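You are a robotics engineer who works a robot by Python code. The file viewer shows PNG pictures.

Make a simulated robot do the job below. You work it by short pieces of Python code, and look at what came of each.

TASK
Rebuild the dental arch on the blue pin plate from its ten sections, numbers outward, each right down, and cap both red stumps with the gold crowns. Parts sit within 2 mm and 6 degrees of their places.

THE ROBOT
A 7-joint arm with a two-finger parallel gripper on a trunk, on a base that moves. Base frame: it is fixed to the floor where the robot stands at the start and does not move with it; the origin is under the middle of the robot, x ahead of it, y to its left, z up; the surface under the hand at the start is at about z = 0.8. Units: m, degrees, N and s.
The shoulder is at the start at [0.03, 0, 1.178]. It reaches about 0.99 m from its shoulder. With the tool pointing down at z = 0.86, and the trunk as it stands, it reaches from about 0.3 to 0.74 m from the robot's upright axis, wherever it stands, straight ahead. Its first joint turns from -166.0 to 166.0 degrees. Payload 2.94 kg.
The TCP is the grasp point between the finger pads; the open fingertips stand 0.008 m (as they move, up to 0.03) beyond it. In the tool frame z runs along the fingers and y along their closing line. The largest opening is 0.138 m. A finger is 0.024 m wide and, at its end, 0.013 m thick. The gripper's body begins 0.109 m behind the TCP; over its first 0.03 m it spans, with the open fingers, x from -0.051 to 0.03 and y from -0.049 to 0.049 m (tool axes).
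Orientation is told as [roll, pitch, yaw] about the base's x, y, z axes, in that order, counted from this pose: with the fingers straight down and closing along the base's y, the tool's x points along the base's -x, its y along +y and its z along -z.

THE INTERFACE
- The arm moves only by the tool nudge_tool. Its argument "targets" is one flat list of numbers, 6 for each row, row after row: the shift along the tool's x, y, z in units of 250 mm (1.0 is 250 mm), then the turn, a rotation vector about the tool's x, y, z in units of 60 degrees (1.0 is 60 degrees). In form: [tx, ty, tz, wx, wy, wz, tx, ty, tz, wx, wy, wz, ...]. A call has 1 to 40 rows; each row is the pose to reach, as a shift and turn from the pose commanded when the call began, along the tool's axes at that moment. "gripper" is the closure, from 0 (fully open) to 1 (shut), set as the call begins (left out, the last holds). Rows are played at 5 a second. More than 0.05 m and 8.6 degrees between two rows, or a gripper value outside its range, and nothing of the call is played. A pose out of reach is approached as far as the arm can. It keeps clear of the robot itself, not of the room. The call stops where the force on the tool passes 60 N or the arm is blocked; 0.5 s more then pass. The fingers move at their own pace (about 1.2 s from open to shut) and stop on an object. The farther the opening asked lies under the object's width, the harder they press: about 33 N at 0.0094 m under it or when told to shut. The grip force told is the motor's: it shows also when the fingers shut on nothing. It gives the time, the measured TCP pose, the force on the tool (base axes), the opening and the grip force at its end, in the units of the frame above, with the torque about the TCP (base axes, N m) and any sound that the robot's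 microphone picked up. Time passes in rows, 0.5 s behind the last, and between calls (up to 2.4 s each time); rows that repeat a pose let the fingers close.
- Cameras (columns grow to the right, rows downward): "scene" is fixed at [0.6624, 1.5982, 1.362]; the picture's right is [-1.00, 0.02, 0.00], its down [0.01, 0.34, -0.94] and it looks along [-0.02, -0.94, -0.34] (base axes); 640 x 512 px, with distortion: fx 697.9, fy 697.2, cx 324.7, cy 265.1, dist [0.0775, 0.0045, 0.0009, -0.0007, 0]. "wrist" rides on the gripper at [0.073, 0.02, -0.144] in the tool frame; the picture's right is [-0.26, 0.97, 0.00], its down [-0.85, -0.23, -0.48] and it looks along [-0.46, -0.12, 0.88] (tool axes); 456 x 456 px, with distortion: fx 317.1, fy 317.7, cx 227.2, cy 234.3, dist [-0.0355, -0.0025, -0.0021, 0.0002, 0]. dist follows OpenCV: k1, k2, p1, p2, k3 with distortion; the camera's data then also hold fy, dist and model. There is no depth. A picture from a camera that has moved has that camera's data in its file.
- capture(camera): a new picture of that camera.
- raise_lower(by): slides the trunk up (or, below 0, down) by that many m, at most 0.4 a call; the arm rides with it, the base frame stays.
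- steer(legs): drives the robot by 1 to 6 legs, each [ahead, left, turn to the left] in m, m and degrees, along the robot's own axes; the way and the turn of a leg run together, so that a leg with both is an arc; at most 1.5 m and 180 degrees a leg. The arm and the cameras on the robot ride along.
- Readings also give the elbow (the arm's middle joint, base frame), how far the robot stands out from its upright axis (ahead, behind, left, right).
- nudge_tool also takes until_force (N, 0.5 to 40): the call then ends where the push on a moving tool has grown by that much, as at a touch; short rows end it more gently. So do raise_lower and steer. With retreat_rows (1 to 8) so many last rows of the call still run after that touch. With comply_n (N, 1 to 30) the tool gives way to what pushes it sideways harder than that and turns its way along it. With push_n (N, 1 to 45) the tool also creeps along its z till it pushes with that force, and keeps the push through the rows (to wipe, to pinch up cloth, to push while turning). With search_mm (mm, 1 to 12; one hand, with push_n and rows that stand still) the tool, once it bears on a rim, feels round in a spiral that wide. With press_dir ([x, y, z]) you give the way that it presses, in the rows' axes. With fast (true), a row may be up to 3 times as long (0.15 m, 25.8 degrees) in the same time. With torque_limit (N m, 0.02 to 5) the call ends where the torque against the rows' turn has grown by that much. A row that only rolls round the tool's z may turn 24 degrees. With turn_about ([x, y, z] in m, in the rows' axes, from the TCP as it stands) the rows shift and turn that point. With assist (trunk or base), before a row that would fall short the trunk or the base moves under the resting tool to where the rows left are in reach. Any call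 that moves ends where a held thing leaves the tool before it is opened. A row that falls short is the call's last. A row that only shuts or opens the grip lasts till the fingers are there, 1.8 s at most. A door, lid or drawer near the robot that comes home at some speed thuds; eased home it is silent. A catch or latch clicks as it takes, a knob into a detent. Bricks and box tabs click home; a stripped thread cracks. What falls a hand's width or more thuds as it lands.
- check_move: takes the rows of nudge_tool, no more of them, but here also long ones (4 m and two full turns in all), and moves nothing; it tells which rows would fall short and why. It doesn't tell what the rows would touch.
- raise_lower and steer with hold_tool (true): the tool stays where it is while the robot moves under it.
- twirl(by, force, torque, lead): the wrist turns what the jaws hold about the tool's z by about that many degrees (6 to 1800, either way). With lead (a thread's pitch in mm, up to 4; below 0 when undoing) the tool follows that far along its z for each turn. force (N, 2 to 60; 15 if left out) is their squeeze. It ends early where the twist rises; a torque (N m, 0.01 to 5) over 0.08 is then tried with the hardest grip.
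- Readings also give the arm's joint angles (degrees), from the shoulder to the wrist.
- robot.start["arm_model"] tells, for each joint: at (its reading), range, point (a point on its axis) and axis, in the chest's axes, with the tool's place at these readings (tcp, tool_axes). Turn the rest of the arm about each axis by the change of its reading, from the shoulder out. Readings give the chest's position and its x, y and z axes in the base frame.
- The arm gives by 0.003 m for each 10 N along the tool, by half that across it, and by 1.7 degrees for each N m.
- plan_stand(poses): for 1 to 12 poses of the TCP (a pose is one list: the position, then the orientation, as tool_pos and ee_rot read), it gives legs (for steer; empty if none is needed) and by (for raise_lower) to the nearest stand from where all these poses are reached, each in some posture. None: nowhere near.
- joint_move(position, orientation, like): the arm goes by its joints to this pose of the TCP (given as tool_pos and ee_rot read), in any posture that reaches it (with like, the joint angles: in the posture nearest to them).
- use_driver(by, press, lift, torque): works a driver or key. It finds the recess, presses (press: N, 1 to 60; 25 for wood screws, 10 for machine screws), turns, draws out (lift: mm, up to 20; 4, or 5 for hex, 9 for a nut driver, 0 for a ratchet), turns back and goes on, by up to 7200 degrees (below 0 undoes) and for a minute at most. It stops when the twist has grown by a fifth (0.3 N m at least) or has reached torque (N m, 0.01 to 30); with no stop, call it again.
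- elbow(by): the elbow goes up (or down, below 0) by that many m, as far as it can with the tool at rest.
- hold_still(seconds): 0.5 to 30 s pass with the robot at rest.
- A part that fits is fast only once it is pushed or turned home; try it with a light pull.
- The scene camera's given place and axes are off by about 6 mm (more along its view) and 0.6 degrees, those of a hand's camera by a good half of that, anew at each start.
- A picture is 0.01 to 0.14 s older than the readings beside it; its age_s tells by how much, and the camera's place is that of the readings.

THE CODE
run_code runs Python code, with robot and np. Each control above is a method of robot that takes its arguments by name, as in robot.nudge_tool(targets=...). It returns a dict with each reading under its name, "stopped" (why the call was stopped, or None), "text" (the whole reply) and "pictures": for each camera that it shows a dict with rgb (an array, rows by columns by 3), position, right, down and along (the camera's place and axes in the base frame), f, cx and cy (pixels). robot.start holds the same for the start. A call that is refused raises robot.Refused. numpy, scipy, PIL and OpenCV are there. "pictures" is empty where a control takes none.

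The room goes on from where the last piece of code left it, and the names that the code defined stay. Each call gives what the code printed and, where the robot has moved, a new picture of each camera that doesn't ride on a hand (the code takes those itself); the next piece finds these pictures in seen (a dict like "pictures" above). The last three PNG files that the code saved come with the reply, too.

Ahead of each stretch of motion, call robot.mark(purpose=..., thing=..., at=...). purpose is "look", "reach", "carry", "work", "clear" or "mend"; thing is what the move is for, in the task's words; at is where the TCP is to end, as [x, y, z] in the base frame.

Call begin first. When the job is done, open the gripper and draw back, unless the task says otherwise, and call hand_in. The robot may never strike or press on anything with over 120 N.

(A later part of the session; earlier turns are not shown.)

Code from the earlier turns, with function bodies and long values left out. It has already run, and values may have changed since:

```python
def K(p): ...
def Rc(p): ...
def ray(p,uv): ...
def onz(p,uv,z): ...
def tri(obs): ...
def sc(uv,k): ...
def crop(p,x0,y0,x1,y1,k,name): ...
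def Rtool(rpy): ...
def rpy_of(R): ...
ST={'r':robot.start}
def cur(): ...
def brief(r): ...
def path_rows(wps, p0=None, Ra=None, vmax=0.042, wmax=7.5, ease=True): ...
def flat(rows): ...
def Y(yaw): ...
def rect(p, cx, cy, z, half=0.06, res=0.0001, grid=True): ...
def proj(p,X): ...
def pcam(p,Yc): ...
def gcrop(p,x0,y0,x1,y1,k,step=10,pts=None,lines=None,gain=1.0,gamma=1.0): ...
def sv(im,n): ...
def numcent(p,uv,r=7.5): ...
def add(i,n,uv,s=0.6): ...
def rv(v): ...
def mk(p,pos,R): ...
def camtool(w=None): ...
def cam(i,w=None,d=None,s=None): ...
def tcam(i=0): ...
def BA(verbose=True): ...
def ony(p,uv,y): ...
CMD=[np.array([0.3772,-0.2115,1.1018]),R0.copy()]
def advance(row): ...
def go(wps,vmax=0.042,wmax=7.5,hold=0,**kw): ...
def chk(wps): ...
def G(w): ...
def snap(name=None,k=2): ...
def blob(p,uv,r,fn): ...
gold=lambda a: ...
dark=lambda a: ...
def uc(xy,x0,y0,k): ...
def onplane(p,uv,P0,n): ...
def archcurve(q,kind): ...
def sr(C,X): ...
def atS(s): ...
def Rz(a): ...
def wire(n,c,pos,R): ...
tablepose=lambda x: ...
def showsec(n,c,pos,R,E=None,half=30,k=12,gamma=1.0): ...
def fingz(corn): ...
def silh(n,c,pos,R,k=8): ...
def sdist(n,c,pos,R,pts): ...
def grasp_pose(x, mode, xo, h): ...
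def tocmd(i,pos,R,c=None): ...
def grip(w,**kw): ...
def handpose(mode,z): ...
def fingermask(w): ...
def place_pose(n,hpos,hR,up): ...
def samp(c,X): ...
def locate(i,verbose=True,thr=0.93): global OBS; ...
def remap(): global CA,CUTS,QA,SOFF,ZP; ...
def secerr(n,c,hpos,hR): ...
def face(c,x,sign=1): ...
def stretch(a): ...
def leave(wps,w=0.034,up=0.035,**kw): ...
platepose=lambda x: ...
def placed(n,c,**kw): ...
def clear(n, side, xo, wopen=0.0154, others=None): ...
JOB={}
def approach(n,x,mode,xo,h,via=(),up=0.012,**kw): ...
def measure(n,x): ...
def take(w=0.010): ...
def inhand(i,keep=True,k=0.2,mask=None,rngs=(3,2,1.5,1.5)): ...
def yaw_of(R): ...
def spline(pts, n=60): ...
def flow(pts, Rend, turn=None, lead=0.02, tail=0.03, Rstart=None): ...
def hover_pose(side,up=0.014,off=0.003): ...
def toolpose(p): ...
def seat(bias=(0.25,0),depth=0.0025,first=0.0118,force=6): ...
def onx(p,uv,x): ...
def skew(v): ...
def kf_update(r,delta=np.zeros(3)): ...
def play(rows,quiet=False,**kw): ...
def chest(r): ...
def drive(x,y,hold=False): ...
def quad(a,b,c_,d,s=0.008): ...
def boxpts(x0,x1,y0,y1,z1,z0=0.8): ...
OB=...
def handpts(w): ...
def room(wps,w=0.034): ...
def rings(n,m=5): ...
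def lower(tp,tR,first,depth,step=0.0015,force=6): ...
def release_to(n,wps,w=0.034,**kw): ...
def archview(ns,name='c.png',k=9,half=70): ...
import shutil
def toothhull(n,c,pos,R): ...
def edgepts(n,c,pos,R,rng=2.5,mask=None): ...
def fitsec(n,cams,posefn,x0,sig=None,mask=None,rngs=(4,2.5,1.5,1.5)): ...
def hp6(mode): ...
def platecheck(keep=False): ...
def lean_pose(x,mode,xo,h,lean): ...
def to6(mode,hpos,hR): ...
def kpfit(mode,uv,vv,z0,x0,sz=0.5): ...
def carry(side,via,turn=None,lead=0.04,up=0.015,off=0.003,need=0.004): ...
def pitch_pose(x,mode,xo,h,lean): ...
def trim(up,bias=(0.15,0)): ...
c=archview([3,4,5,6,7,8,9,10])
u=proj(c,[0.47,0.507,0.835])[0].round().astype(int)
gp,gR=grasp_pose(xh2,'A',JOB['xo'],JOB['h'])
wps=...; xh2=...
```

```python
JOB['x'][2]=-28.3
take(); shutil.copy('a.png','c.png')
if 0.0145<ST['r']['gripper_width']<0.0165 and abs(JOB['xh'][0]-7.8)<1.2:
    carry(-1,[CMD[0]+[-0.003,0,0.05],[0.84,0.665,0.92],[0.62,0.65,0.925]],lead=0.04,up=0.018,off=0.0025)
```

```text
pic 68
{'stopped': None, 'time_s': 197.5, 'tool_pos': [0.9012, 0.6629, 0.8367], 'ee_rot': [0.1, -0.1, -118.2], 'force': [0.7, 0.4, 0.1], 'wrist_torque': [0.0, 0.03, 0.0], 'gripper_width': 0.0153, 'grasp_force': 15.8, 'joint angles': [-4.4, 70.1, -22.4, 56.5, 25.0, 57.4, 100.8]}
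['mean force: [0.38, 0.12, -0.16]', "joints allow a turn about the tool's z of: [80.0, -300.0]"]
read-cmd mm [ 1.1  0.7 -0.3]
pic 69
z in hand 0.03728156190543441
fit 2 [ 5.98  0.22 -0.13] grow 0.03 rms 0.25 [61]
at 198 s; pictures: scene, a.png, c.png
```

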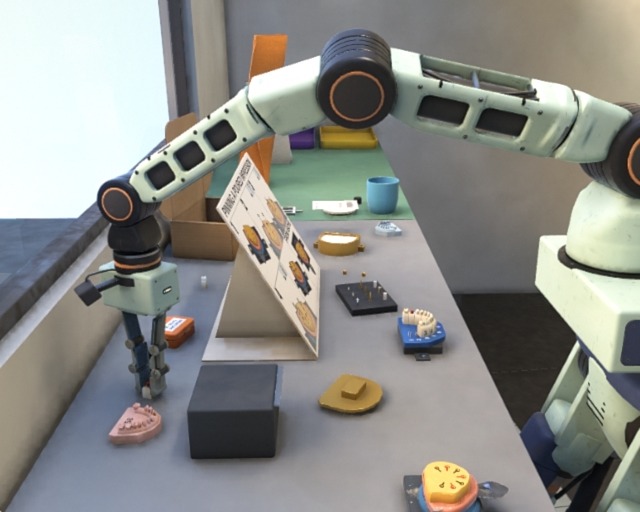

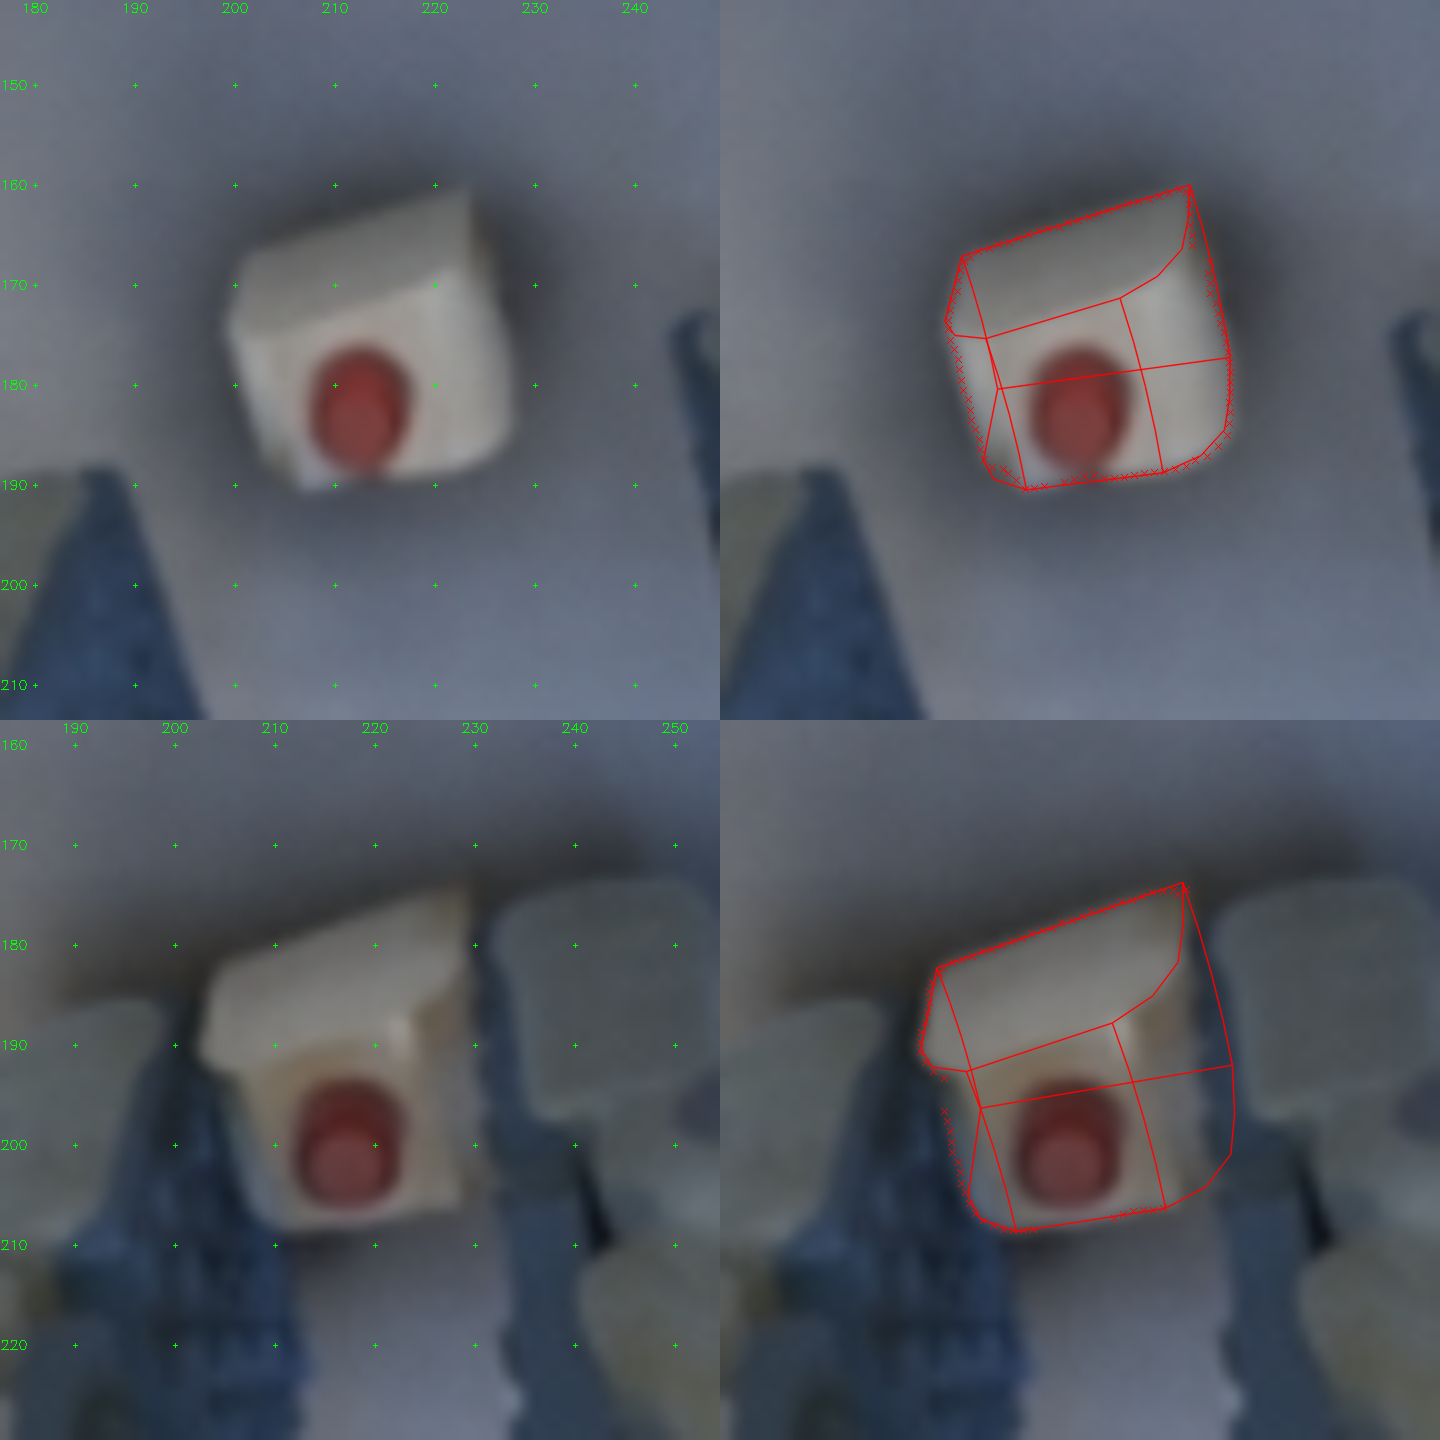

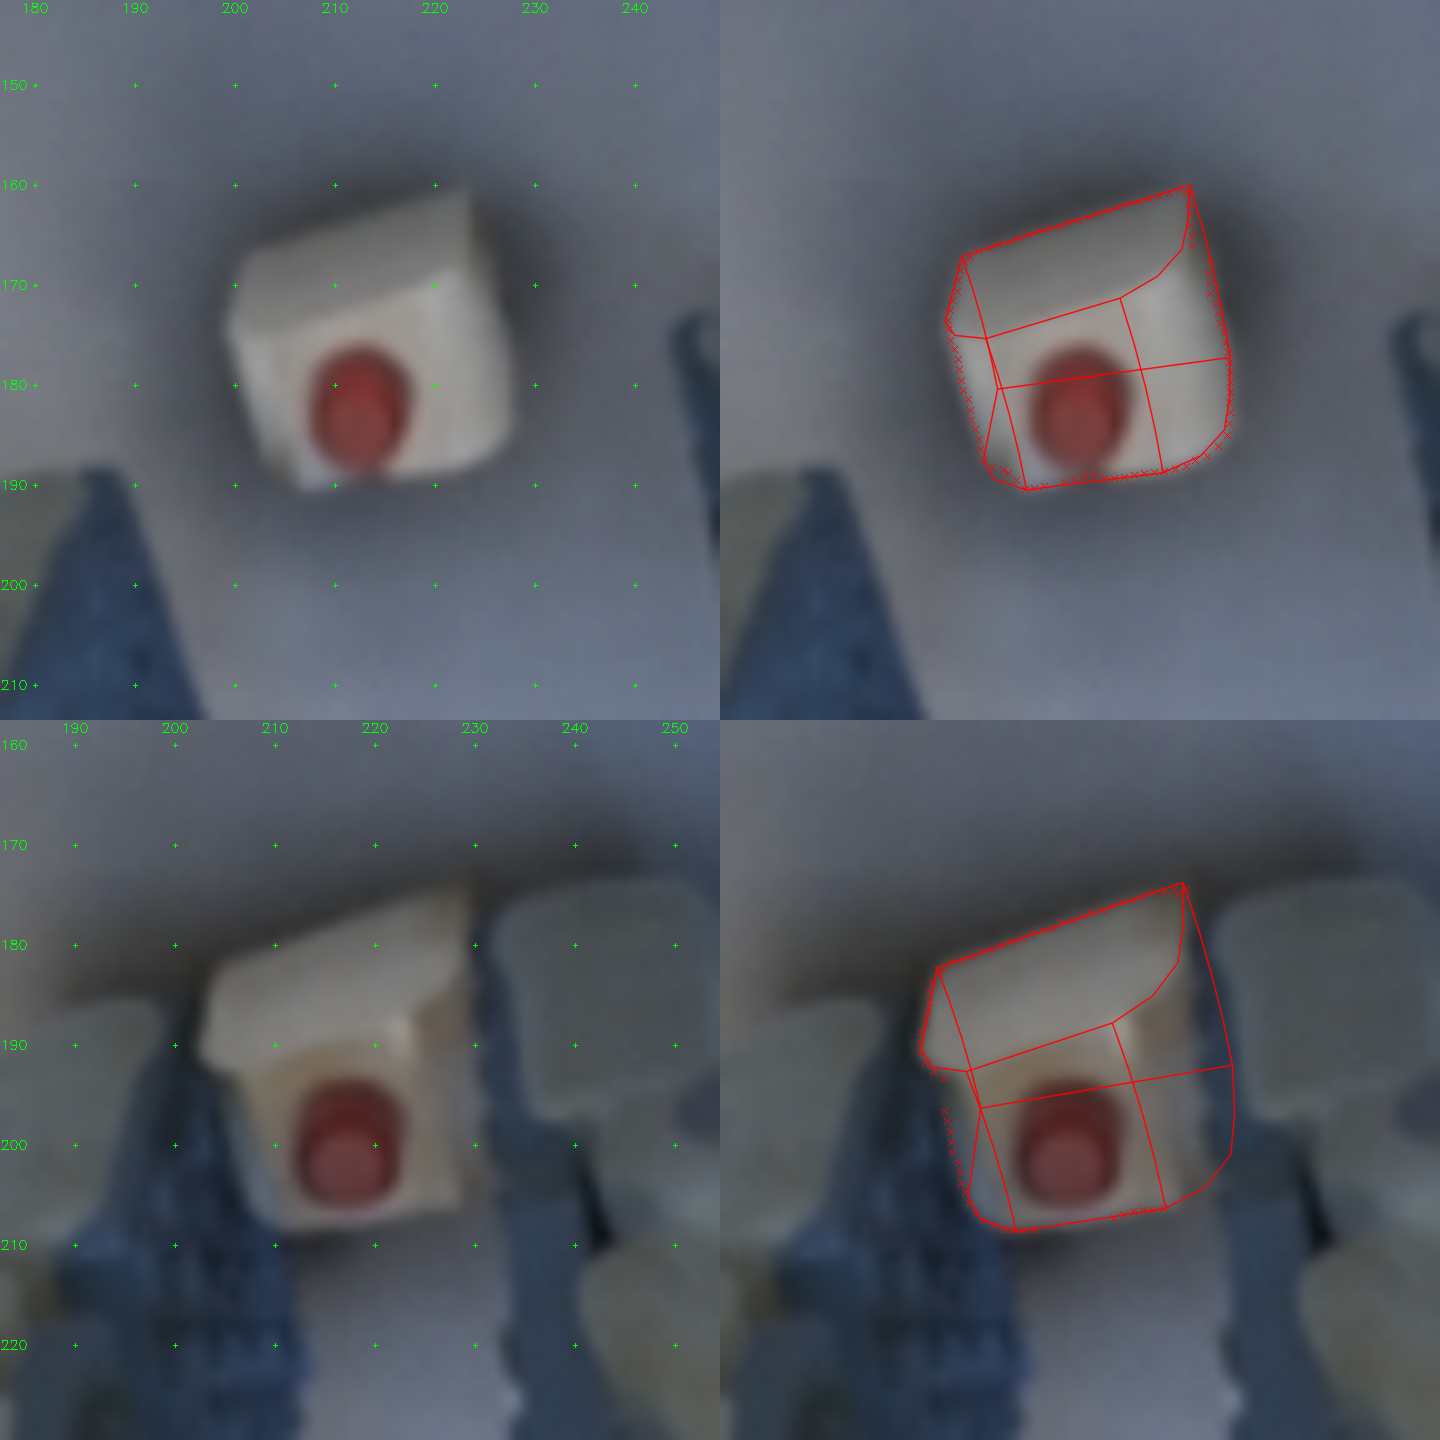

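```python
p=snap('b.png'); 
sv(inhand(p['id'],keep=False),'a.png')
for n in (1,2,3): print(n,(rings(n)*1000).round(1).tolist())
```

```text
pic 70
fit 2 [ 5.97  0.22 -0.33] grow 0.03 rms 0.24 [62]
1 [[[-7.6, -4.0, 0.0], [-7.6, -4.0, 13.0], [-6.7, -4.1, 16.5], [-4.6, -4.2, 19.0], [3.5, -4.7, 19.2], [5.7, -4.9, 17.2], [7.1, -5.0, 13.3], [7.4, -5.0, 7.5], [7.4, -5.0, 0.0]], [[-7.5, -2.0, 0.0], [-7.5, -2.0, 13.0], [-6.6, -2.0, 16.5], [-4.5, -2.1, 19.0], [3.6, -2.4, 19.2], [5.8, -2.4, 17.2], [7.2, -2.5, 13.3], [7.5, -2.5, 7.5], [7.5, -2.5, 0.0]], [[-7.5, 0.0, 0.0], [-7.5, 0.0, 13.0], [-6.6, 0.0, 16.5], [-4.5, -0.0, 19.0], [3.6, 0.0, 19.2], [5.8, 0.0, 17.2], [7.2, -0.0, 13.3], [7.5, -0.0, 7.5], [7.5, -0.0, 0.0]], [[-7.5, 2.0, 0.0], [-7.5, 2.0, 13.0], [-6.6, 2.0, 16.5], [-4.5, 2.1, 19.0], [3.6, 2.4, 19.2], [5.8, 2.4, 17.2], [7.2, 2.5, 13.3], [7.5, 2.5, 7.5], [7.5, 2.5, 0.0]], [[-7.6, 4.0, 0.0], [-7.6, 4.0, 13.0], [-6.7, 4.0, 16.5], [-4.6, 4.2, 19.0], [3.5, 4.7, 19.2], [5.7, 4.9, 17.2], [7.0, 5.0, 13.3], [7.3, 5.0, 7.5], [7.3, 5.0, 0.0]]]
2 [[[-7.7, -4.5, 0.0], [-7.7, -4.5, 13.0], [-6.8, -4.5, 16.5], [-4.7, -4.7, 19.0], [3.4, -5.3, 19.2], [5.6, -5.5, 17.2], [7.0, -5.6, 13.3], [7.3, -5.7, 7.5], [7.3, -5.7, 0.0]], [[-7.5, -2.2, 0.0], [-7.5, -2.2, 13.0], [-6.6, -2.3, 16.5], [-4.5, -2.4, 19.0], [3.6, -2.7, 19.2], [5.7, -2.8, 17.2], [7.1, -2.8, 13.3], [7.4, -2.8, 7.5], [7.4, -2.8, 0.0]], [[-7.5, 0.0, 0.0], [-7.5, 0.0, 13.0], [-6.6, 0.0, 16.5], [-4.5, 0.0, 19.0], [3.6, 0.0, 19.2], [5.8, -0.0, 17.2], [7.2, -0.0, 13.3], [7.5, -0.0, 7.5], [7.5, -0.0, 0.0]], [[-7.5, 2.2, 0.0], [-7.5, 2.2, 13.0], [-6.6, 2.3, 16.5], [-4.5, 2.3, 19.0], [3.5, 2.7, 19.2], [5.7, 2.8, 17.2], [7.1, 2.8, 13.3], [7.4, 2.8, 7.5], [7.4, 2.8, 0.0]], [[-7.7, 4.4, 0.0], [-7.7, 4.4, 13.0], [-6.8, 4.5, 16.5], [-4.7, 4.7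, 19.0], [3.4, 5.4, 19.2], [5.6, 5.6, 17.2], [7.0, 5.7, 13.3], [7.3, 5.7, 7.5], [7.3, 5.7, 0.0]]]
3 [[[-7.8, -5.7, 0.0], [-7.8, -5.7, 13.0], [-7.0, -5.8, 16.5], [-4.9, -6.0, 19.0], [3.2, -7.1, 19.2], [5.4, -7.3, 17.2], [6.7, -7.5, 13.3], [7.0, -7.6, 7.5], [7.0, -7.6, 0.0]], [[-7.6, -2.8, 0.0], [-7.6, -2.8, 13.0], [-6.7, -2.9, 16.5], [-4.6, -3.0, 19.0], [3.5, -3.6, 19.2], [5.7, -3.7, 17.2], [7.1, -3.8, 13.3], [7.4, -3.8, 7.5], [7.4, -3.8, 0.0]], [[-7.5, -0.0, 0.0], [-7.5, -0.0, 13.0], [-6.6, 0.0, 16.5], [-4.5, -0.0, 19.0], [3.6, -0.0, 19.2], [5.8, 0.0, 17.2], [7.2, -0.0, 13.3], [7.5, 0.0, 7.5], [7.5, 0.0, 0.0]], [[-7.6, 2.8, 0.0], [-7.6, 2.8, 13.0], [-6.7, 2.8, 16.5], [-4.6, 3.0, 19.0], [3.5, 3.6, 19.2], [5.7, 3.7, 17.2], [7.1, 3.8, 13.3], [7.4, 3.9, 7.5], [7.4, 3.9, 0.0]], [[-7.9, 5.4, 0.0], [-7.9, 5.4, 13.0], [-7.0, 5.6, 16.5], [-4.9, 5.9, 19.0], [3.1, 7.2, 19.2], [5.3, 7.5, 17.2], [6.7, 7.7, 13.3], [7.0, 7.8, 7.5], [7.0, 7.8, 0.0]]]
at 198 s; pictures: b.png, a.png
```

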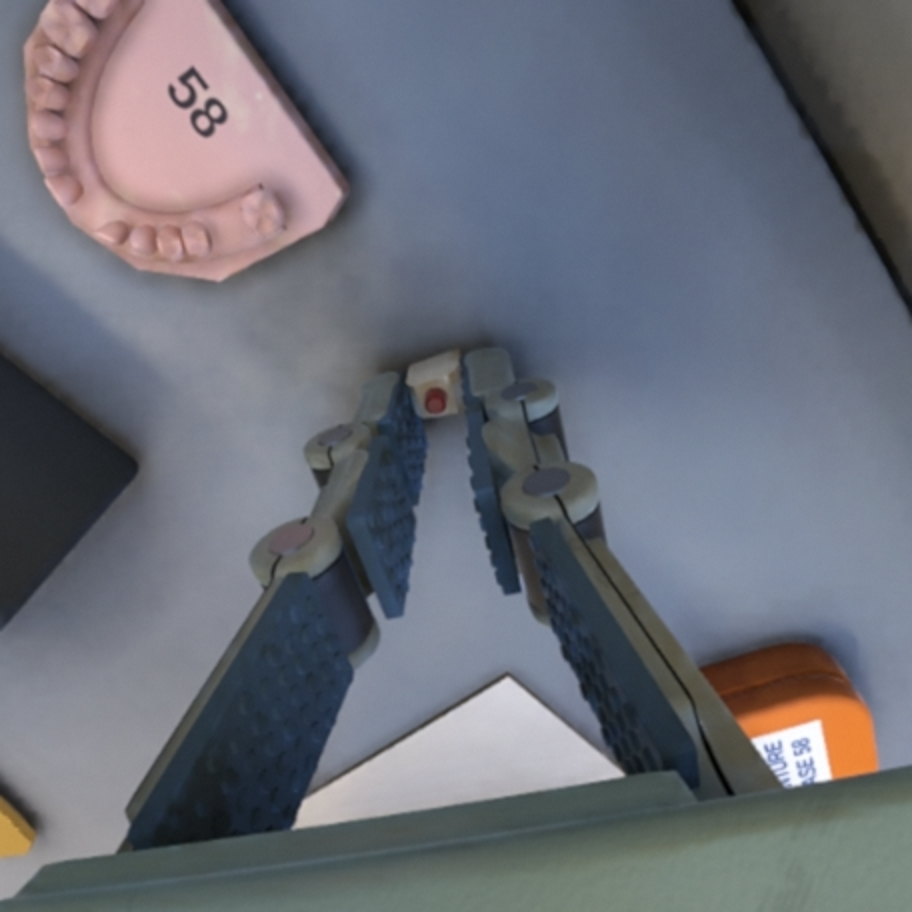

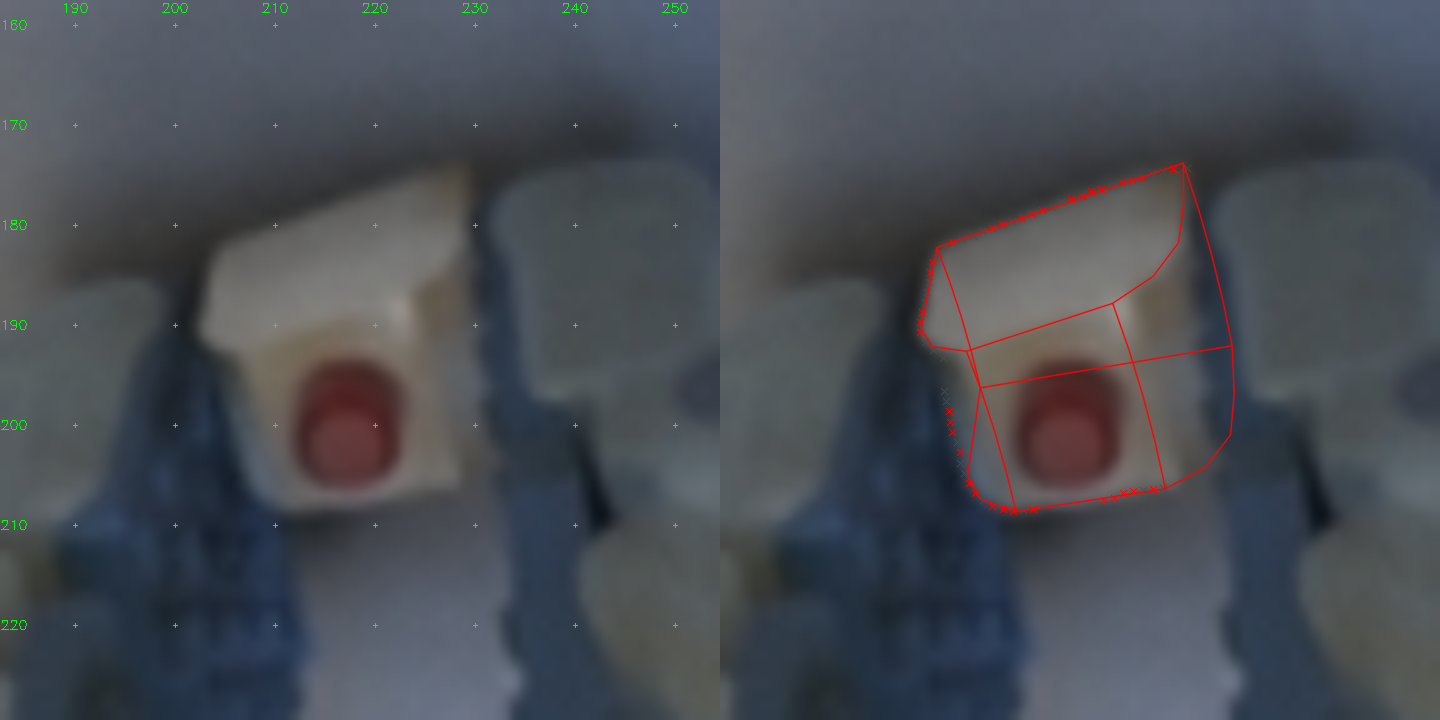

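```python
carry(-1,[CMD[0]+[-0.003,0,0.05],[0.84,0.665,0.92],[0.62,0.65,0.925]],lead=0.04,up=0.018,off=0.0025)
```

```text
clearance {'wall': (0.048, 37, [0.9, 0.66, 0.84]), 'pink': (0.039, 4, [0.9, 0.66, 0.84]), 'darkbox': (0.05, 0, [0.85, 0.66, 0.91]), 'easel': (0.044, 13, [0.77, 0.66, 0.92])}
21 rows: every row is in reach
{'stopped': None, 'time_s': 201.8, 'tool_pos': [0.4881, 0.536, 0.8792], 'ee_rot': [-0.2, 0.1, 11.3], 'force': [0.3, 0.2, 0.3], 'wrist_torque': [-0.02, 0.01, 0.01], 'gripper_width': 0.0153, 'grasp_force': 16.5, 'joint angles': [41.7, 26.7, 3.1, 139.9, -7.2, 13.5, -43.1]}
["joints allow a turn about the tool's z of: [290.0, -190.0]"]
read-cmd mm [-0.7  0.3 -0.7]
pic 71
numbers [(2, np.float64(0.987)), (3, np.float64(0.989)), (4, np.float64(0.99)), (5, np.float64(0.976)), (6, np.float64(0.991)), (7, np.float64(0.95))] dp [ 0.43 -1.11 -0.82 -0.01 -0.02  0.  ] res px [ 0.01 -0.06 -0.07 -0.   -0.03  0.07  0.    0.01  0.01 -0.01  0.05 -0.01]
fit 2 [6.   0.24 0.21] grow 0.04 rms 0.22 [57]
held [ 5.9813  0.2235 -0.1282]
section off (out,along,up) mm [-0.71 -2.32 16.54] deg [-0.    0.1  -0.06]
at 202 s; pictures: scene, b.png, a.png
```

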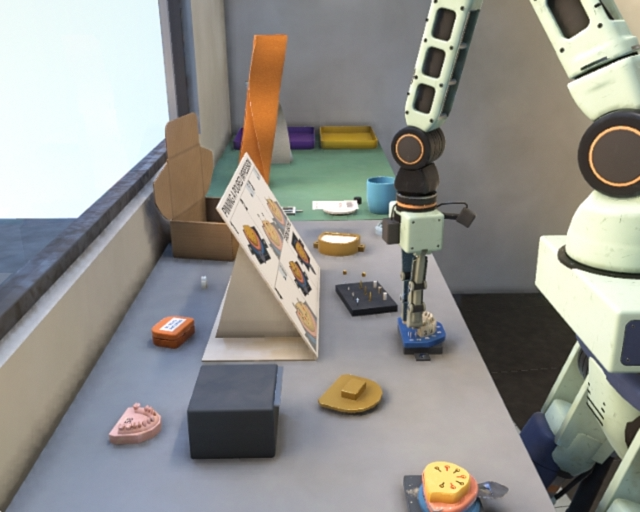

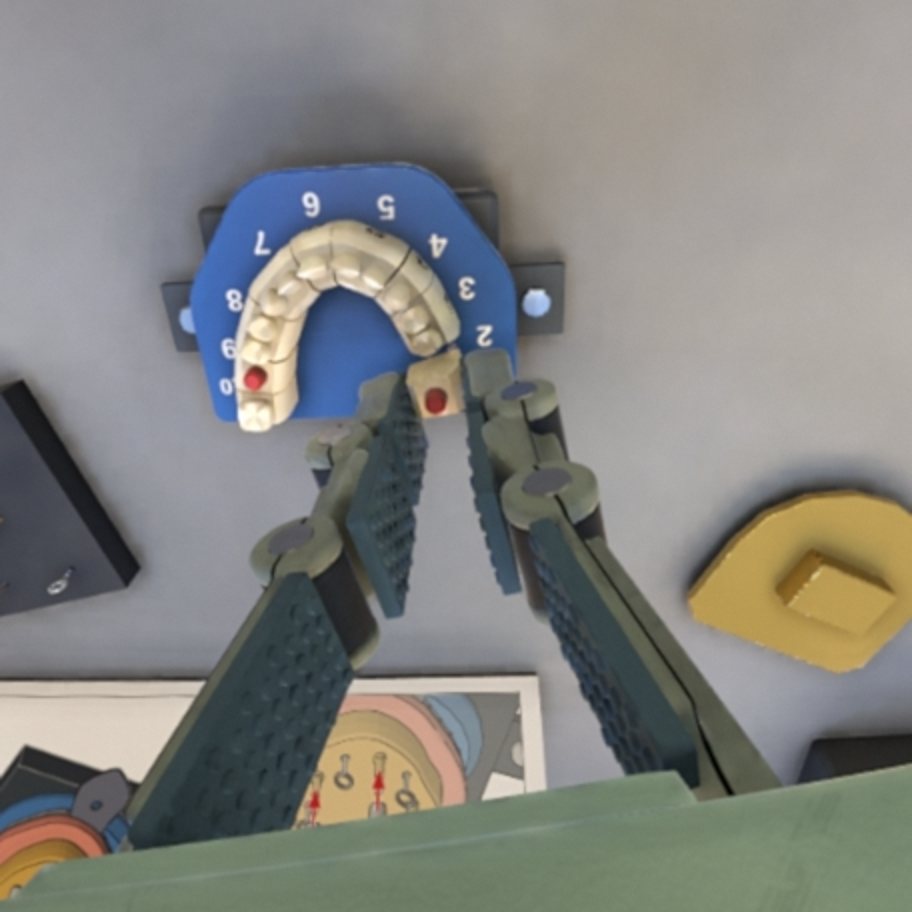

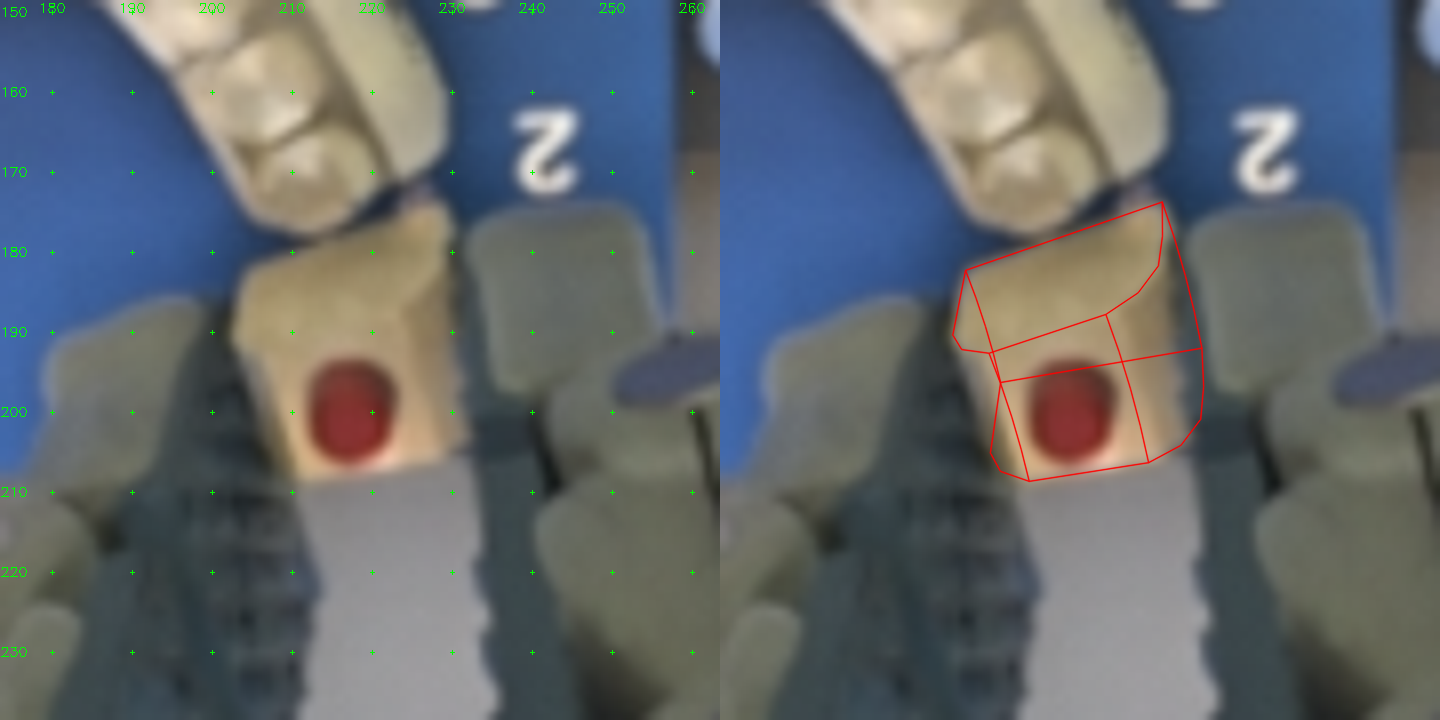

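```python
platecheck()
e=trim(0.011,bias=(0.25,0))
```

```text
pic 72
numbers [(2, np.float64(0.987)), (3, np.float64(0.989)), (4, np.float64(0.99)), (5, np.float64(0.976)), (6, np.float64(0.991)), (7, np.float64(0.95))] dp [ 0.43 -1.11 -0.81 -0.01 -0.02  0.  ] res px [ 0.   -0.06 -0.07  0.   -0.03  0.06  0.01  0.01  0.01 -0.02  0.05 -0.01]
fit 2 [6.   0.23 0.21] grow 0.03 rms 0.22 [56]
held [ 5.9813  0.2235 -0.1282]
section off (out,along,up) mm [-0.71 -2.32 16.55] deg [-0.    0.1  -0.06]
pic 73
numbers [(3, np.float64(0.986)), (4, np.float64(0.984)), (5, np.float64(0.982)), (6, np.float64(0.989)), (7, np.float64(0.975))] dp [ 0.52 -0.88 -0.75  0.02 -0.03 -0.08] res px [-0.08  0.04 -0.02  0.04 -0.03 -0.01  0.06 -0.    0.06 -0.06]
fit 2 [ 6.01  0.22 -0.76] grow 0.10 rms 0.12 [32]
held [ 5.9813  0.2235 -0.1282]
section off (out,along,up) mm [ 0.32 -0.39 10.74] deg [-0.08 -0.16 -0.12]
at 203 s; pictures: scene, b.png, a.png
```

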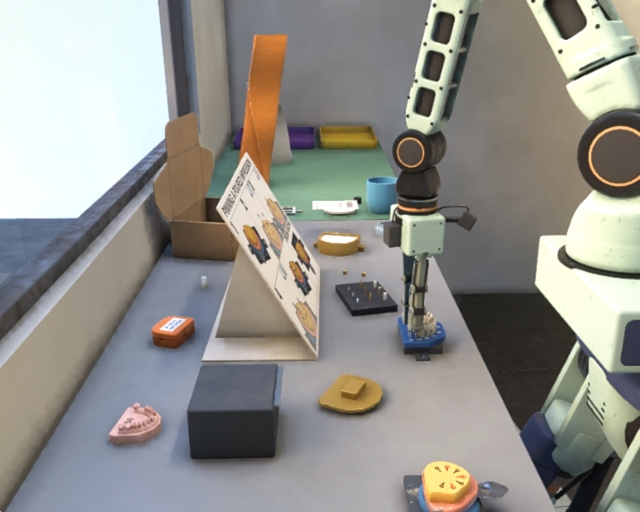

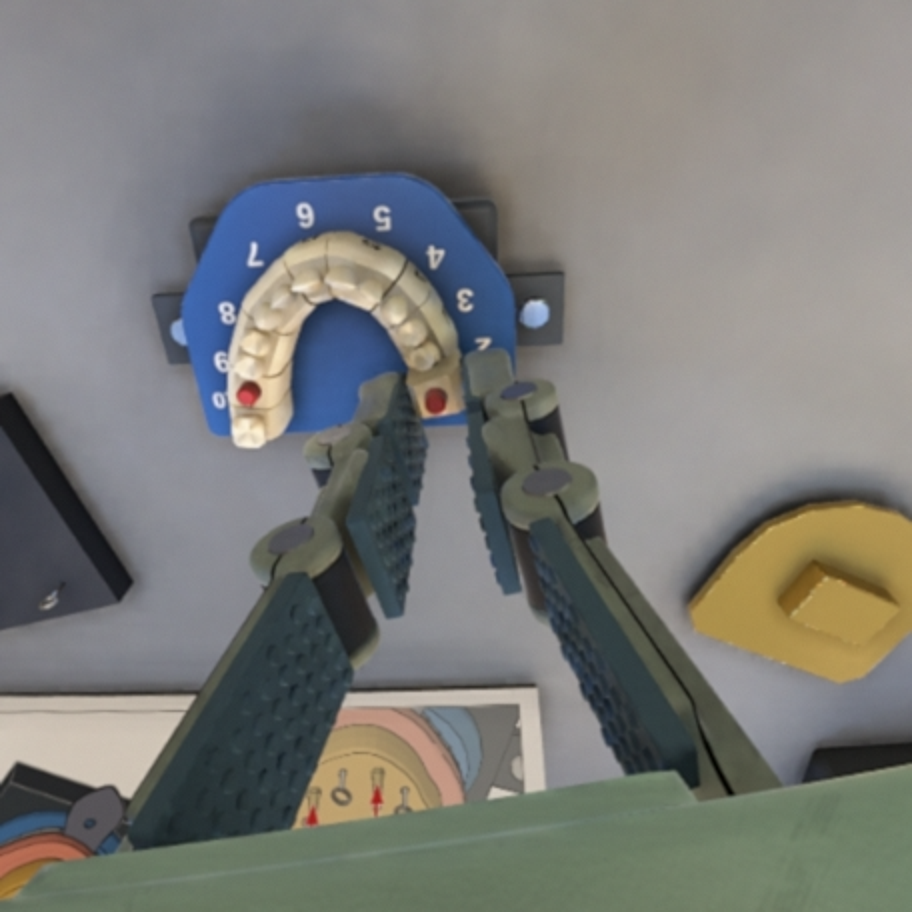

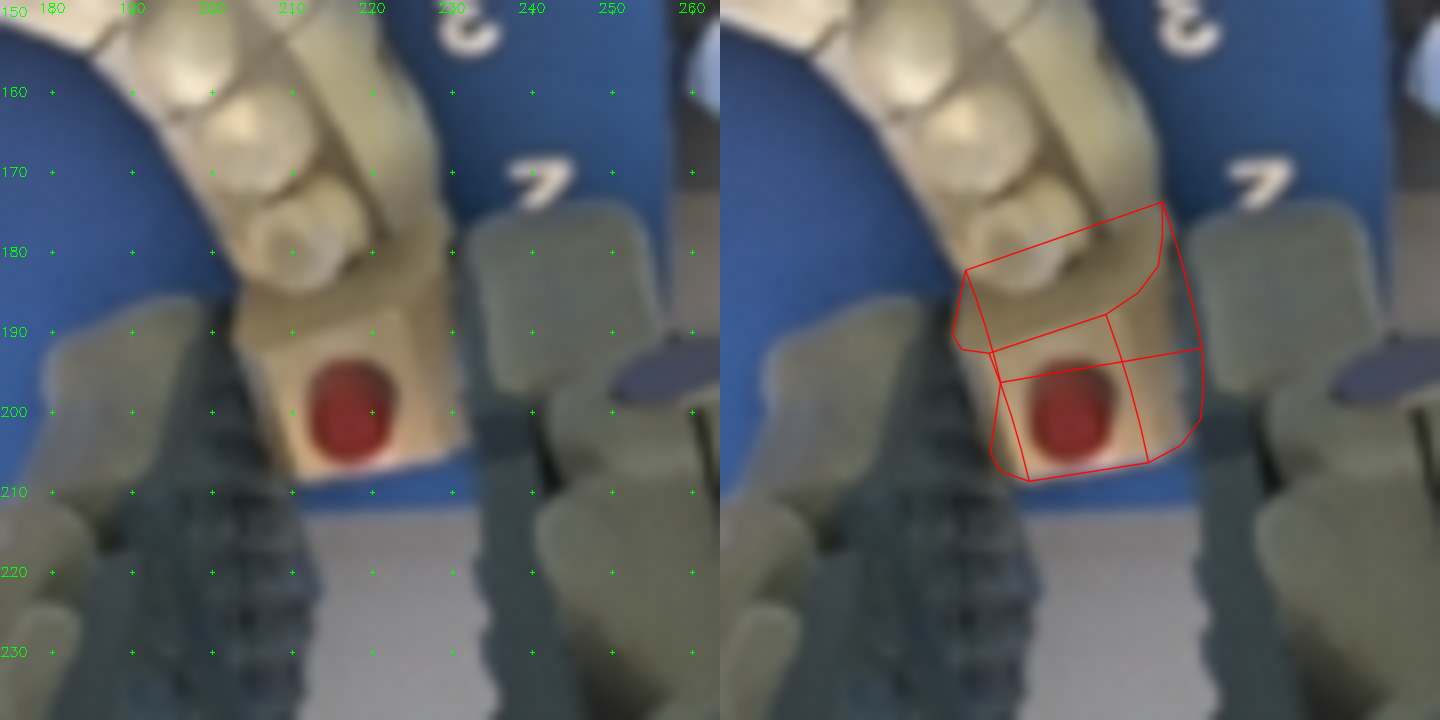

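```python
e=seat(bias=(0.25,0),first=0.0105,depth=0.002,force=5)
```

```text
[0.4861 0.5361 0.8633] [-0.0435  0.0394 11.588 ]
{'stopped': "stopped in row 11: the force on the tool changed by as much as was asked; the commanded pose now lies on the row's line, as far along as the tool got", 'time_s': 206.1, 'tool_pos': [0.4858, 0.5351, 0.8627], 'ee_rot': [0.3, 0.0, 11.3], 'force': [0.5, -0.1, 0.1], 'wrist_torque': [-0.01, 0.0, 0.02], 'gripper_width': 0.0153, 'grasp_force': 16.6, 'joint angles': [42.2, 29.9, 3.0, 139.7, -7.4, 10.8, -43.5]}
["joints allow a turn about the tool's z of: [290.0, -190.0]", "stopped in row 11: the force on the tool changed by as much as was asked; the commanded pose now lies on the row's line, as far along as the tool got"]
read-cmd mm [0. 0. 0.]
rows 11
above seat mm -0.6
pic 74
numbers [(3, np.float64(0.968)), (4, np.float64(0.979)), (5, np.float64(0.981)), (6, np.float64(0.986)), (7, np.float64(0.966))] dp [ 0.63 -0.86 -0.63  0.04 -0.04 -0.15] res px [-0.1   0.09 -0.03  0.08 -0.   -0.05  0.02 -0.08  0.09 -0.03]
fit 2 [5.95 0.49 3.73] grow 0.17 rms 0.49 [40]
held [ 5.9813  0.2235 -0.1282]
section off (out,along,up) mm [ 0.22 -0.   -0.31] deg [-0.04 -0.05 -0.12]
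at 206 s; pictures: scene, b.png, a.png
```

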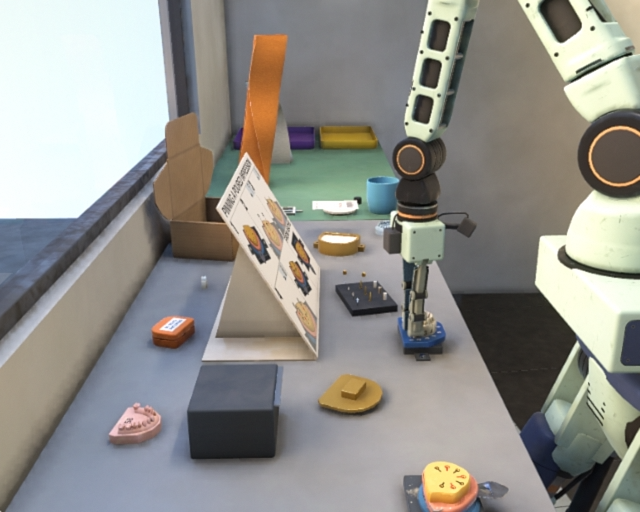

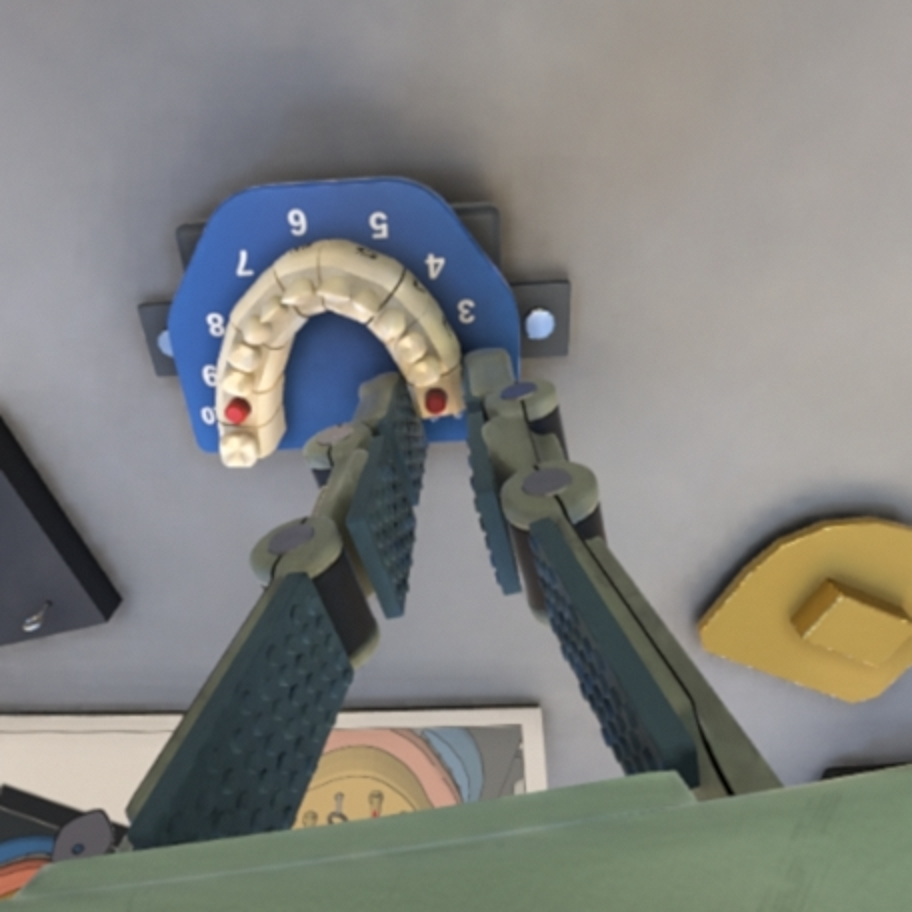

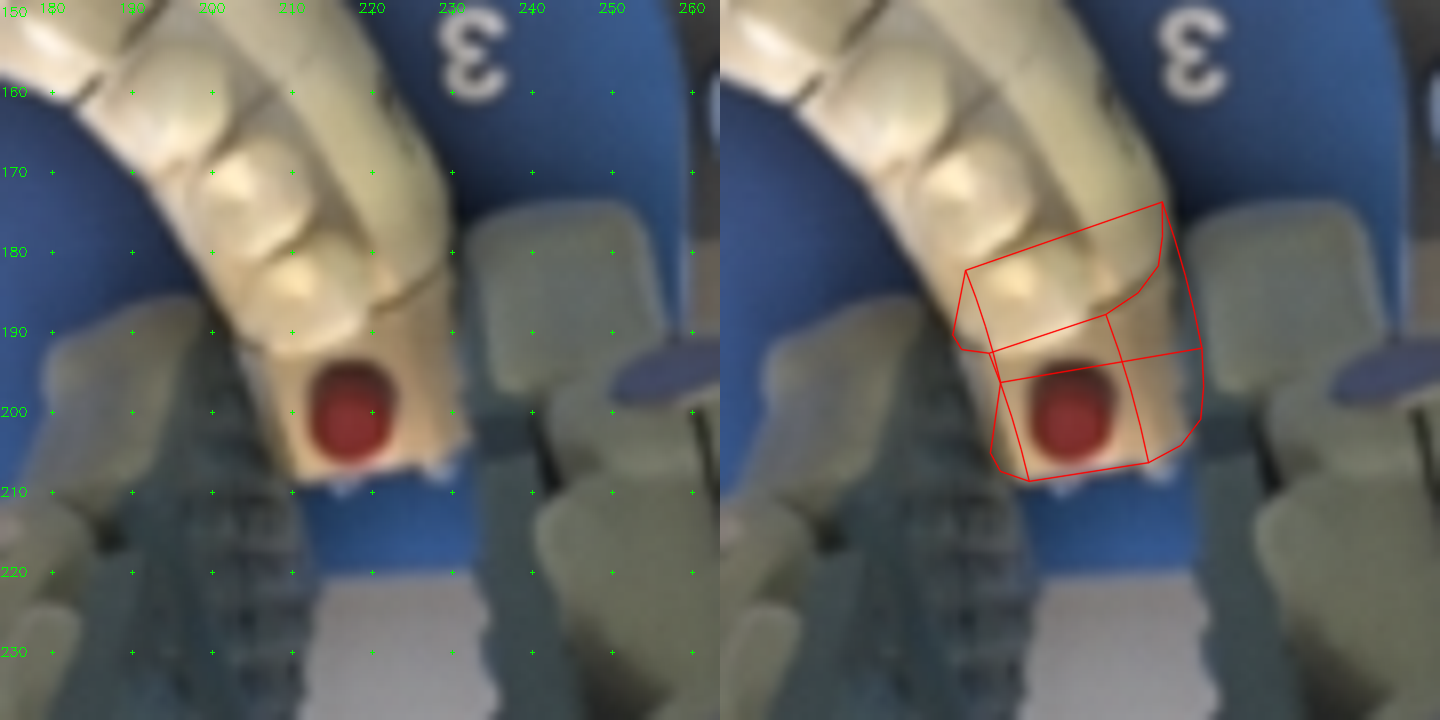

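```python
robot.mark(purpose='clear',thing='section 2',at=(CMD[0]+[0,0,0.04]).tolist())
r=leave([],w=0.028,up=0.04,quiet=True)
c=archview([2,3])
print(ST['r']['robot x, y, heading'], ST['r']['joint angles'])
print(OB.keys())
```

```text
pic 75
numbers [(2, np.float64(0.99)), (3, np.float64(0.985)), (4, np.float64(0.987)), (5, np.float64(0.989)), (6, np.float64(0.99)), (7, np.float64(0.973))] dp [ 0.81 -0.61 -1.41 -0.   -0.04  0.08] res px [-0.01 -0.04 -0.04 -0.05 -0.06  0.02 -0.05 -0.    0.04  0.04  0.11  0.03]
[0.2199, 0.7309, 0.2] [44.4, 22.3, 5.5, 140.1, -6.4, 17.9, -44.9]
dict_keys(['easel', 'darkbox', 'wall', 'pink', 'block', 'case', 'lid', 'label', 'card', 'cup', 'flask', 'flap'])
at 208 s; pictures: scene, c.png
```

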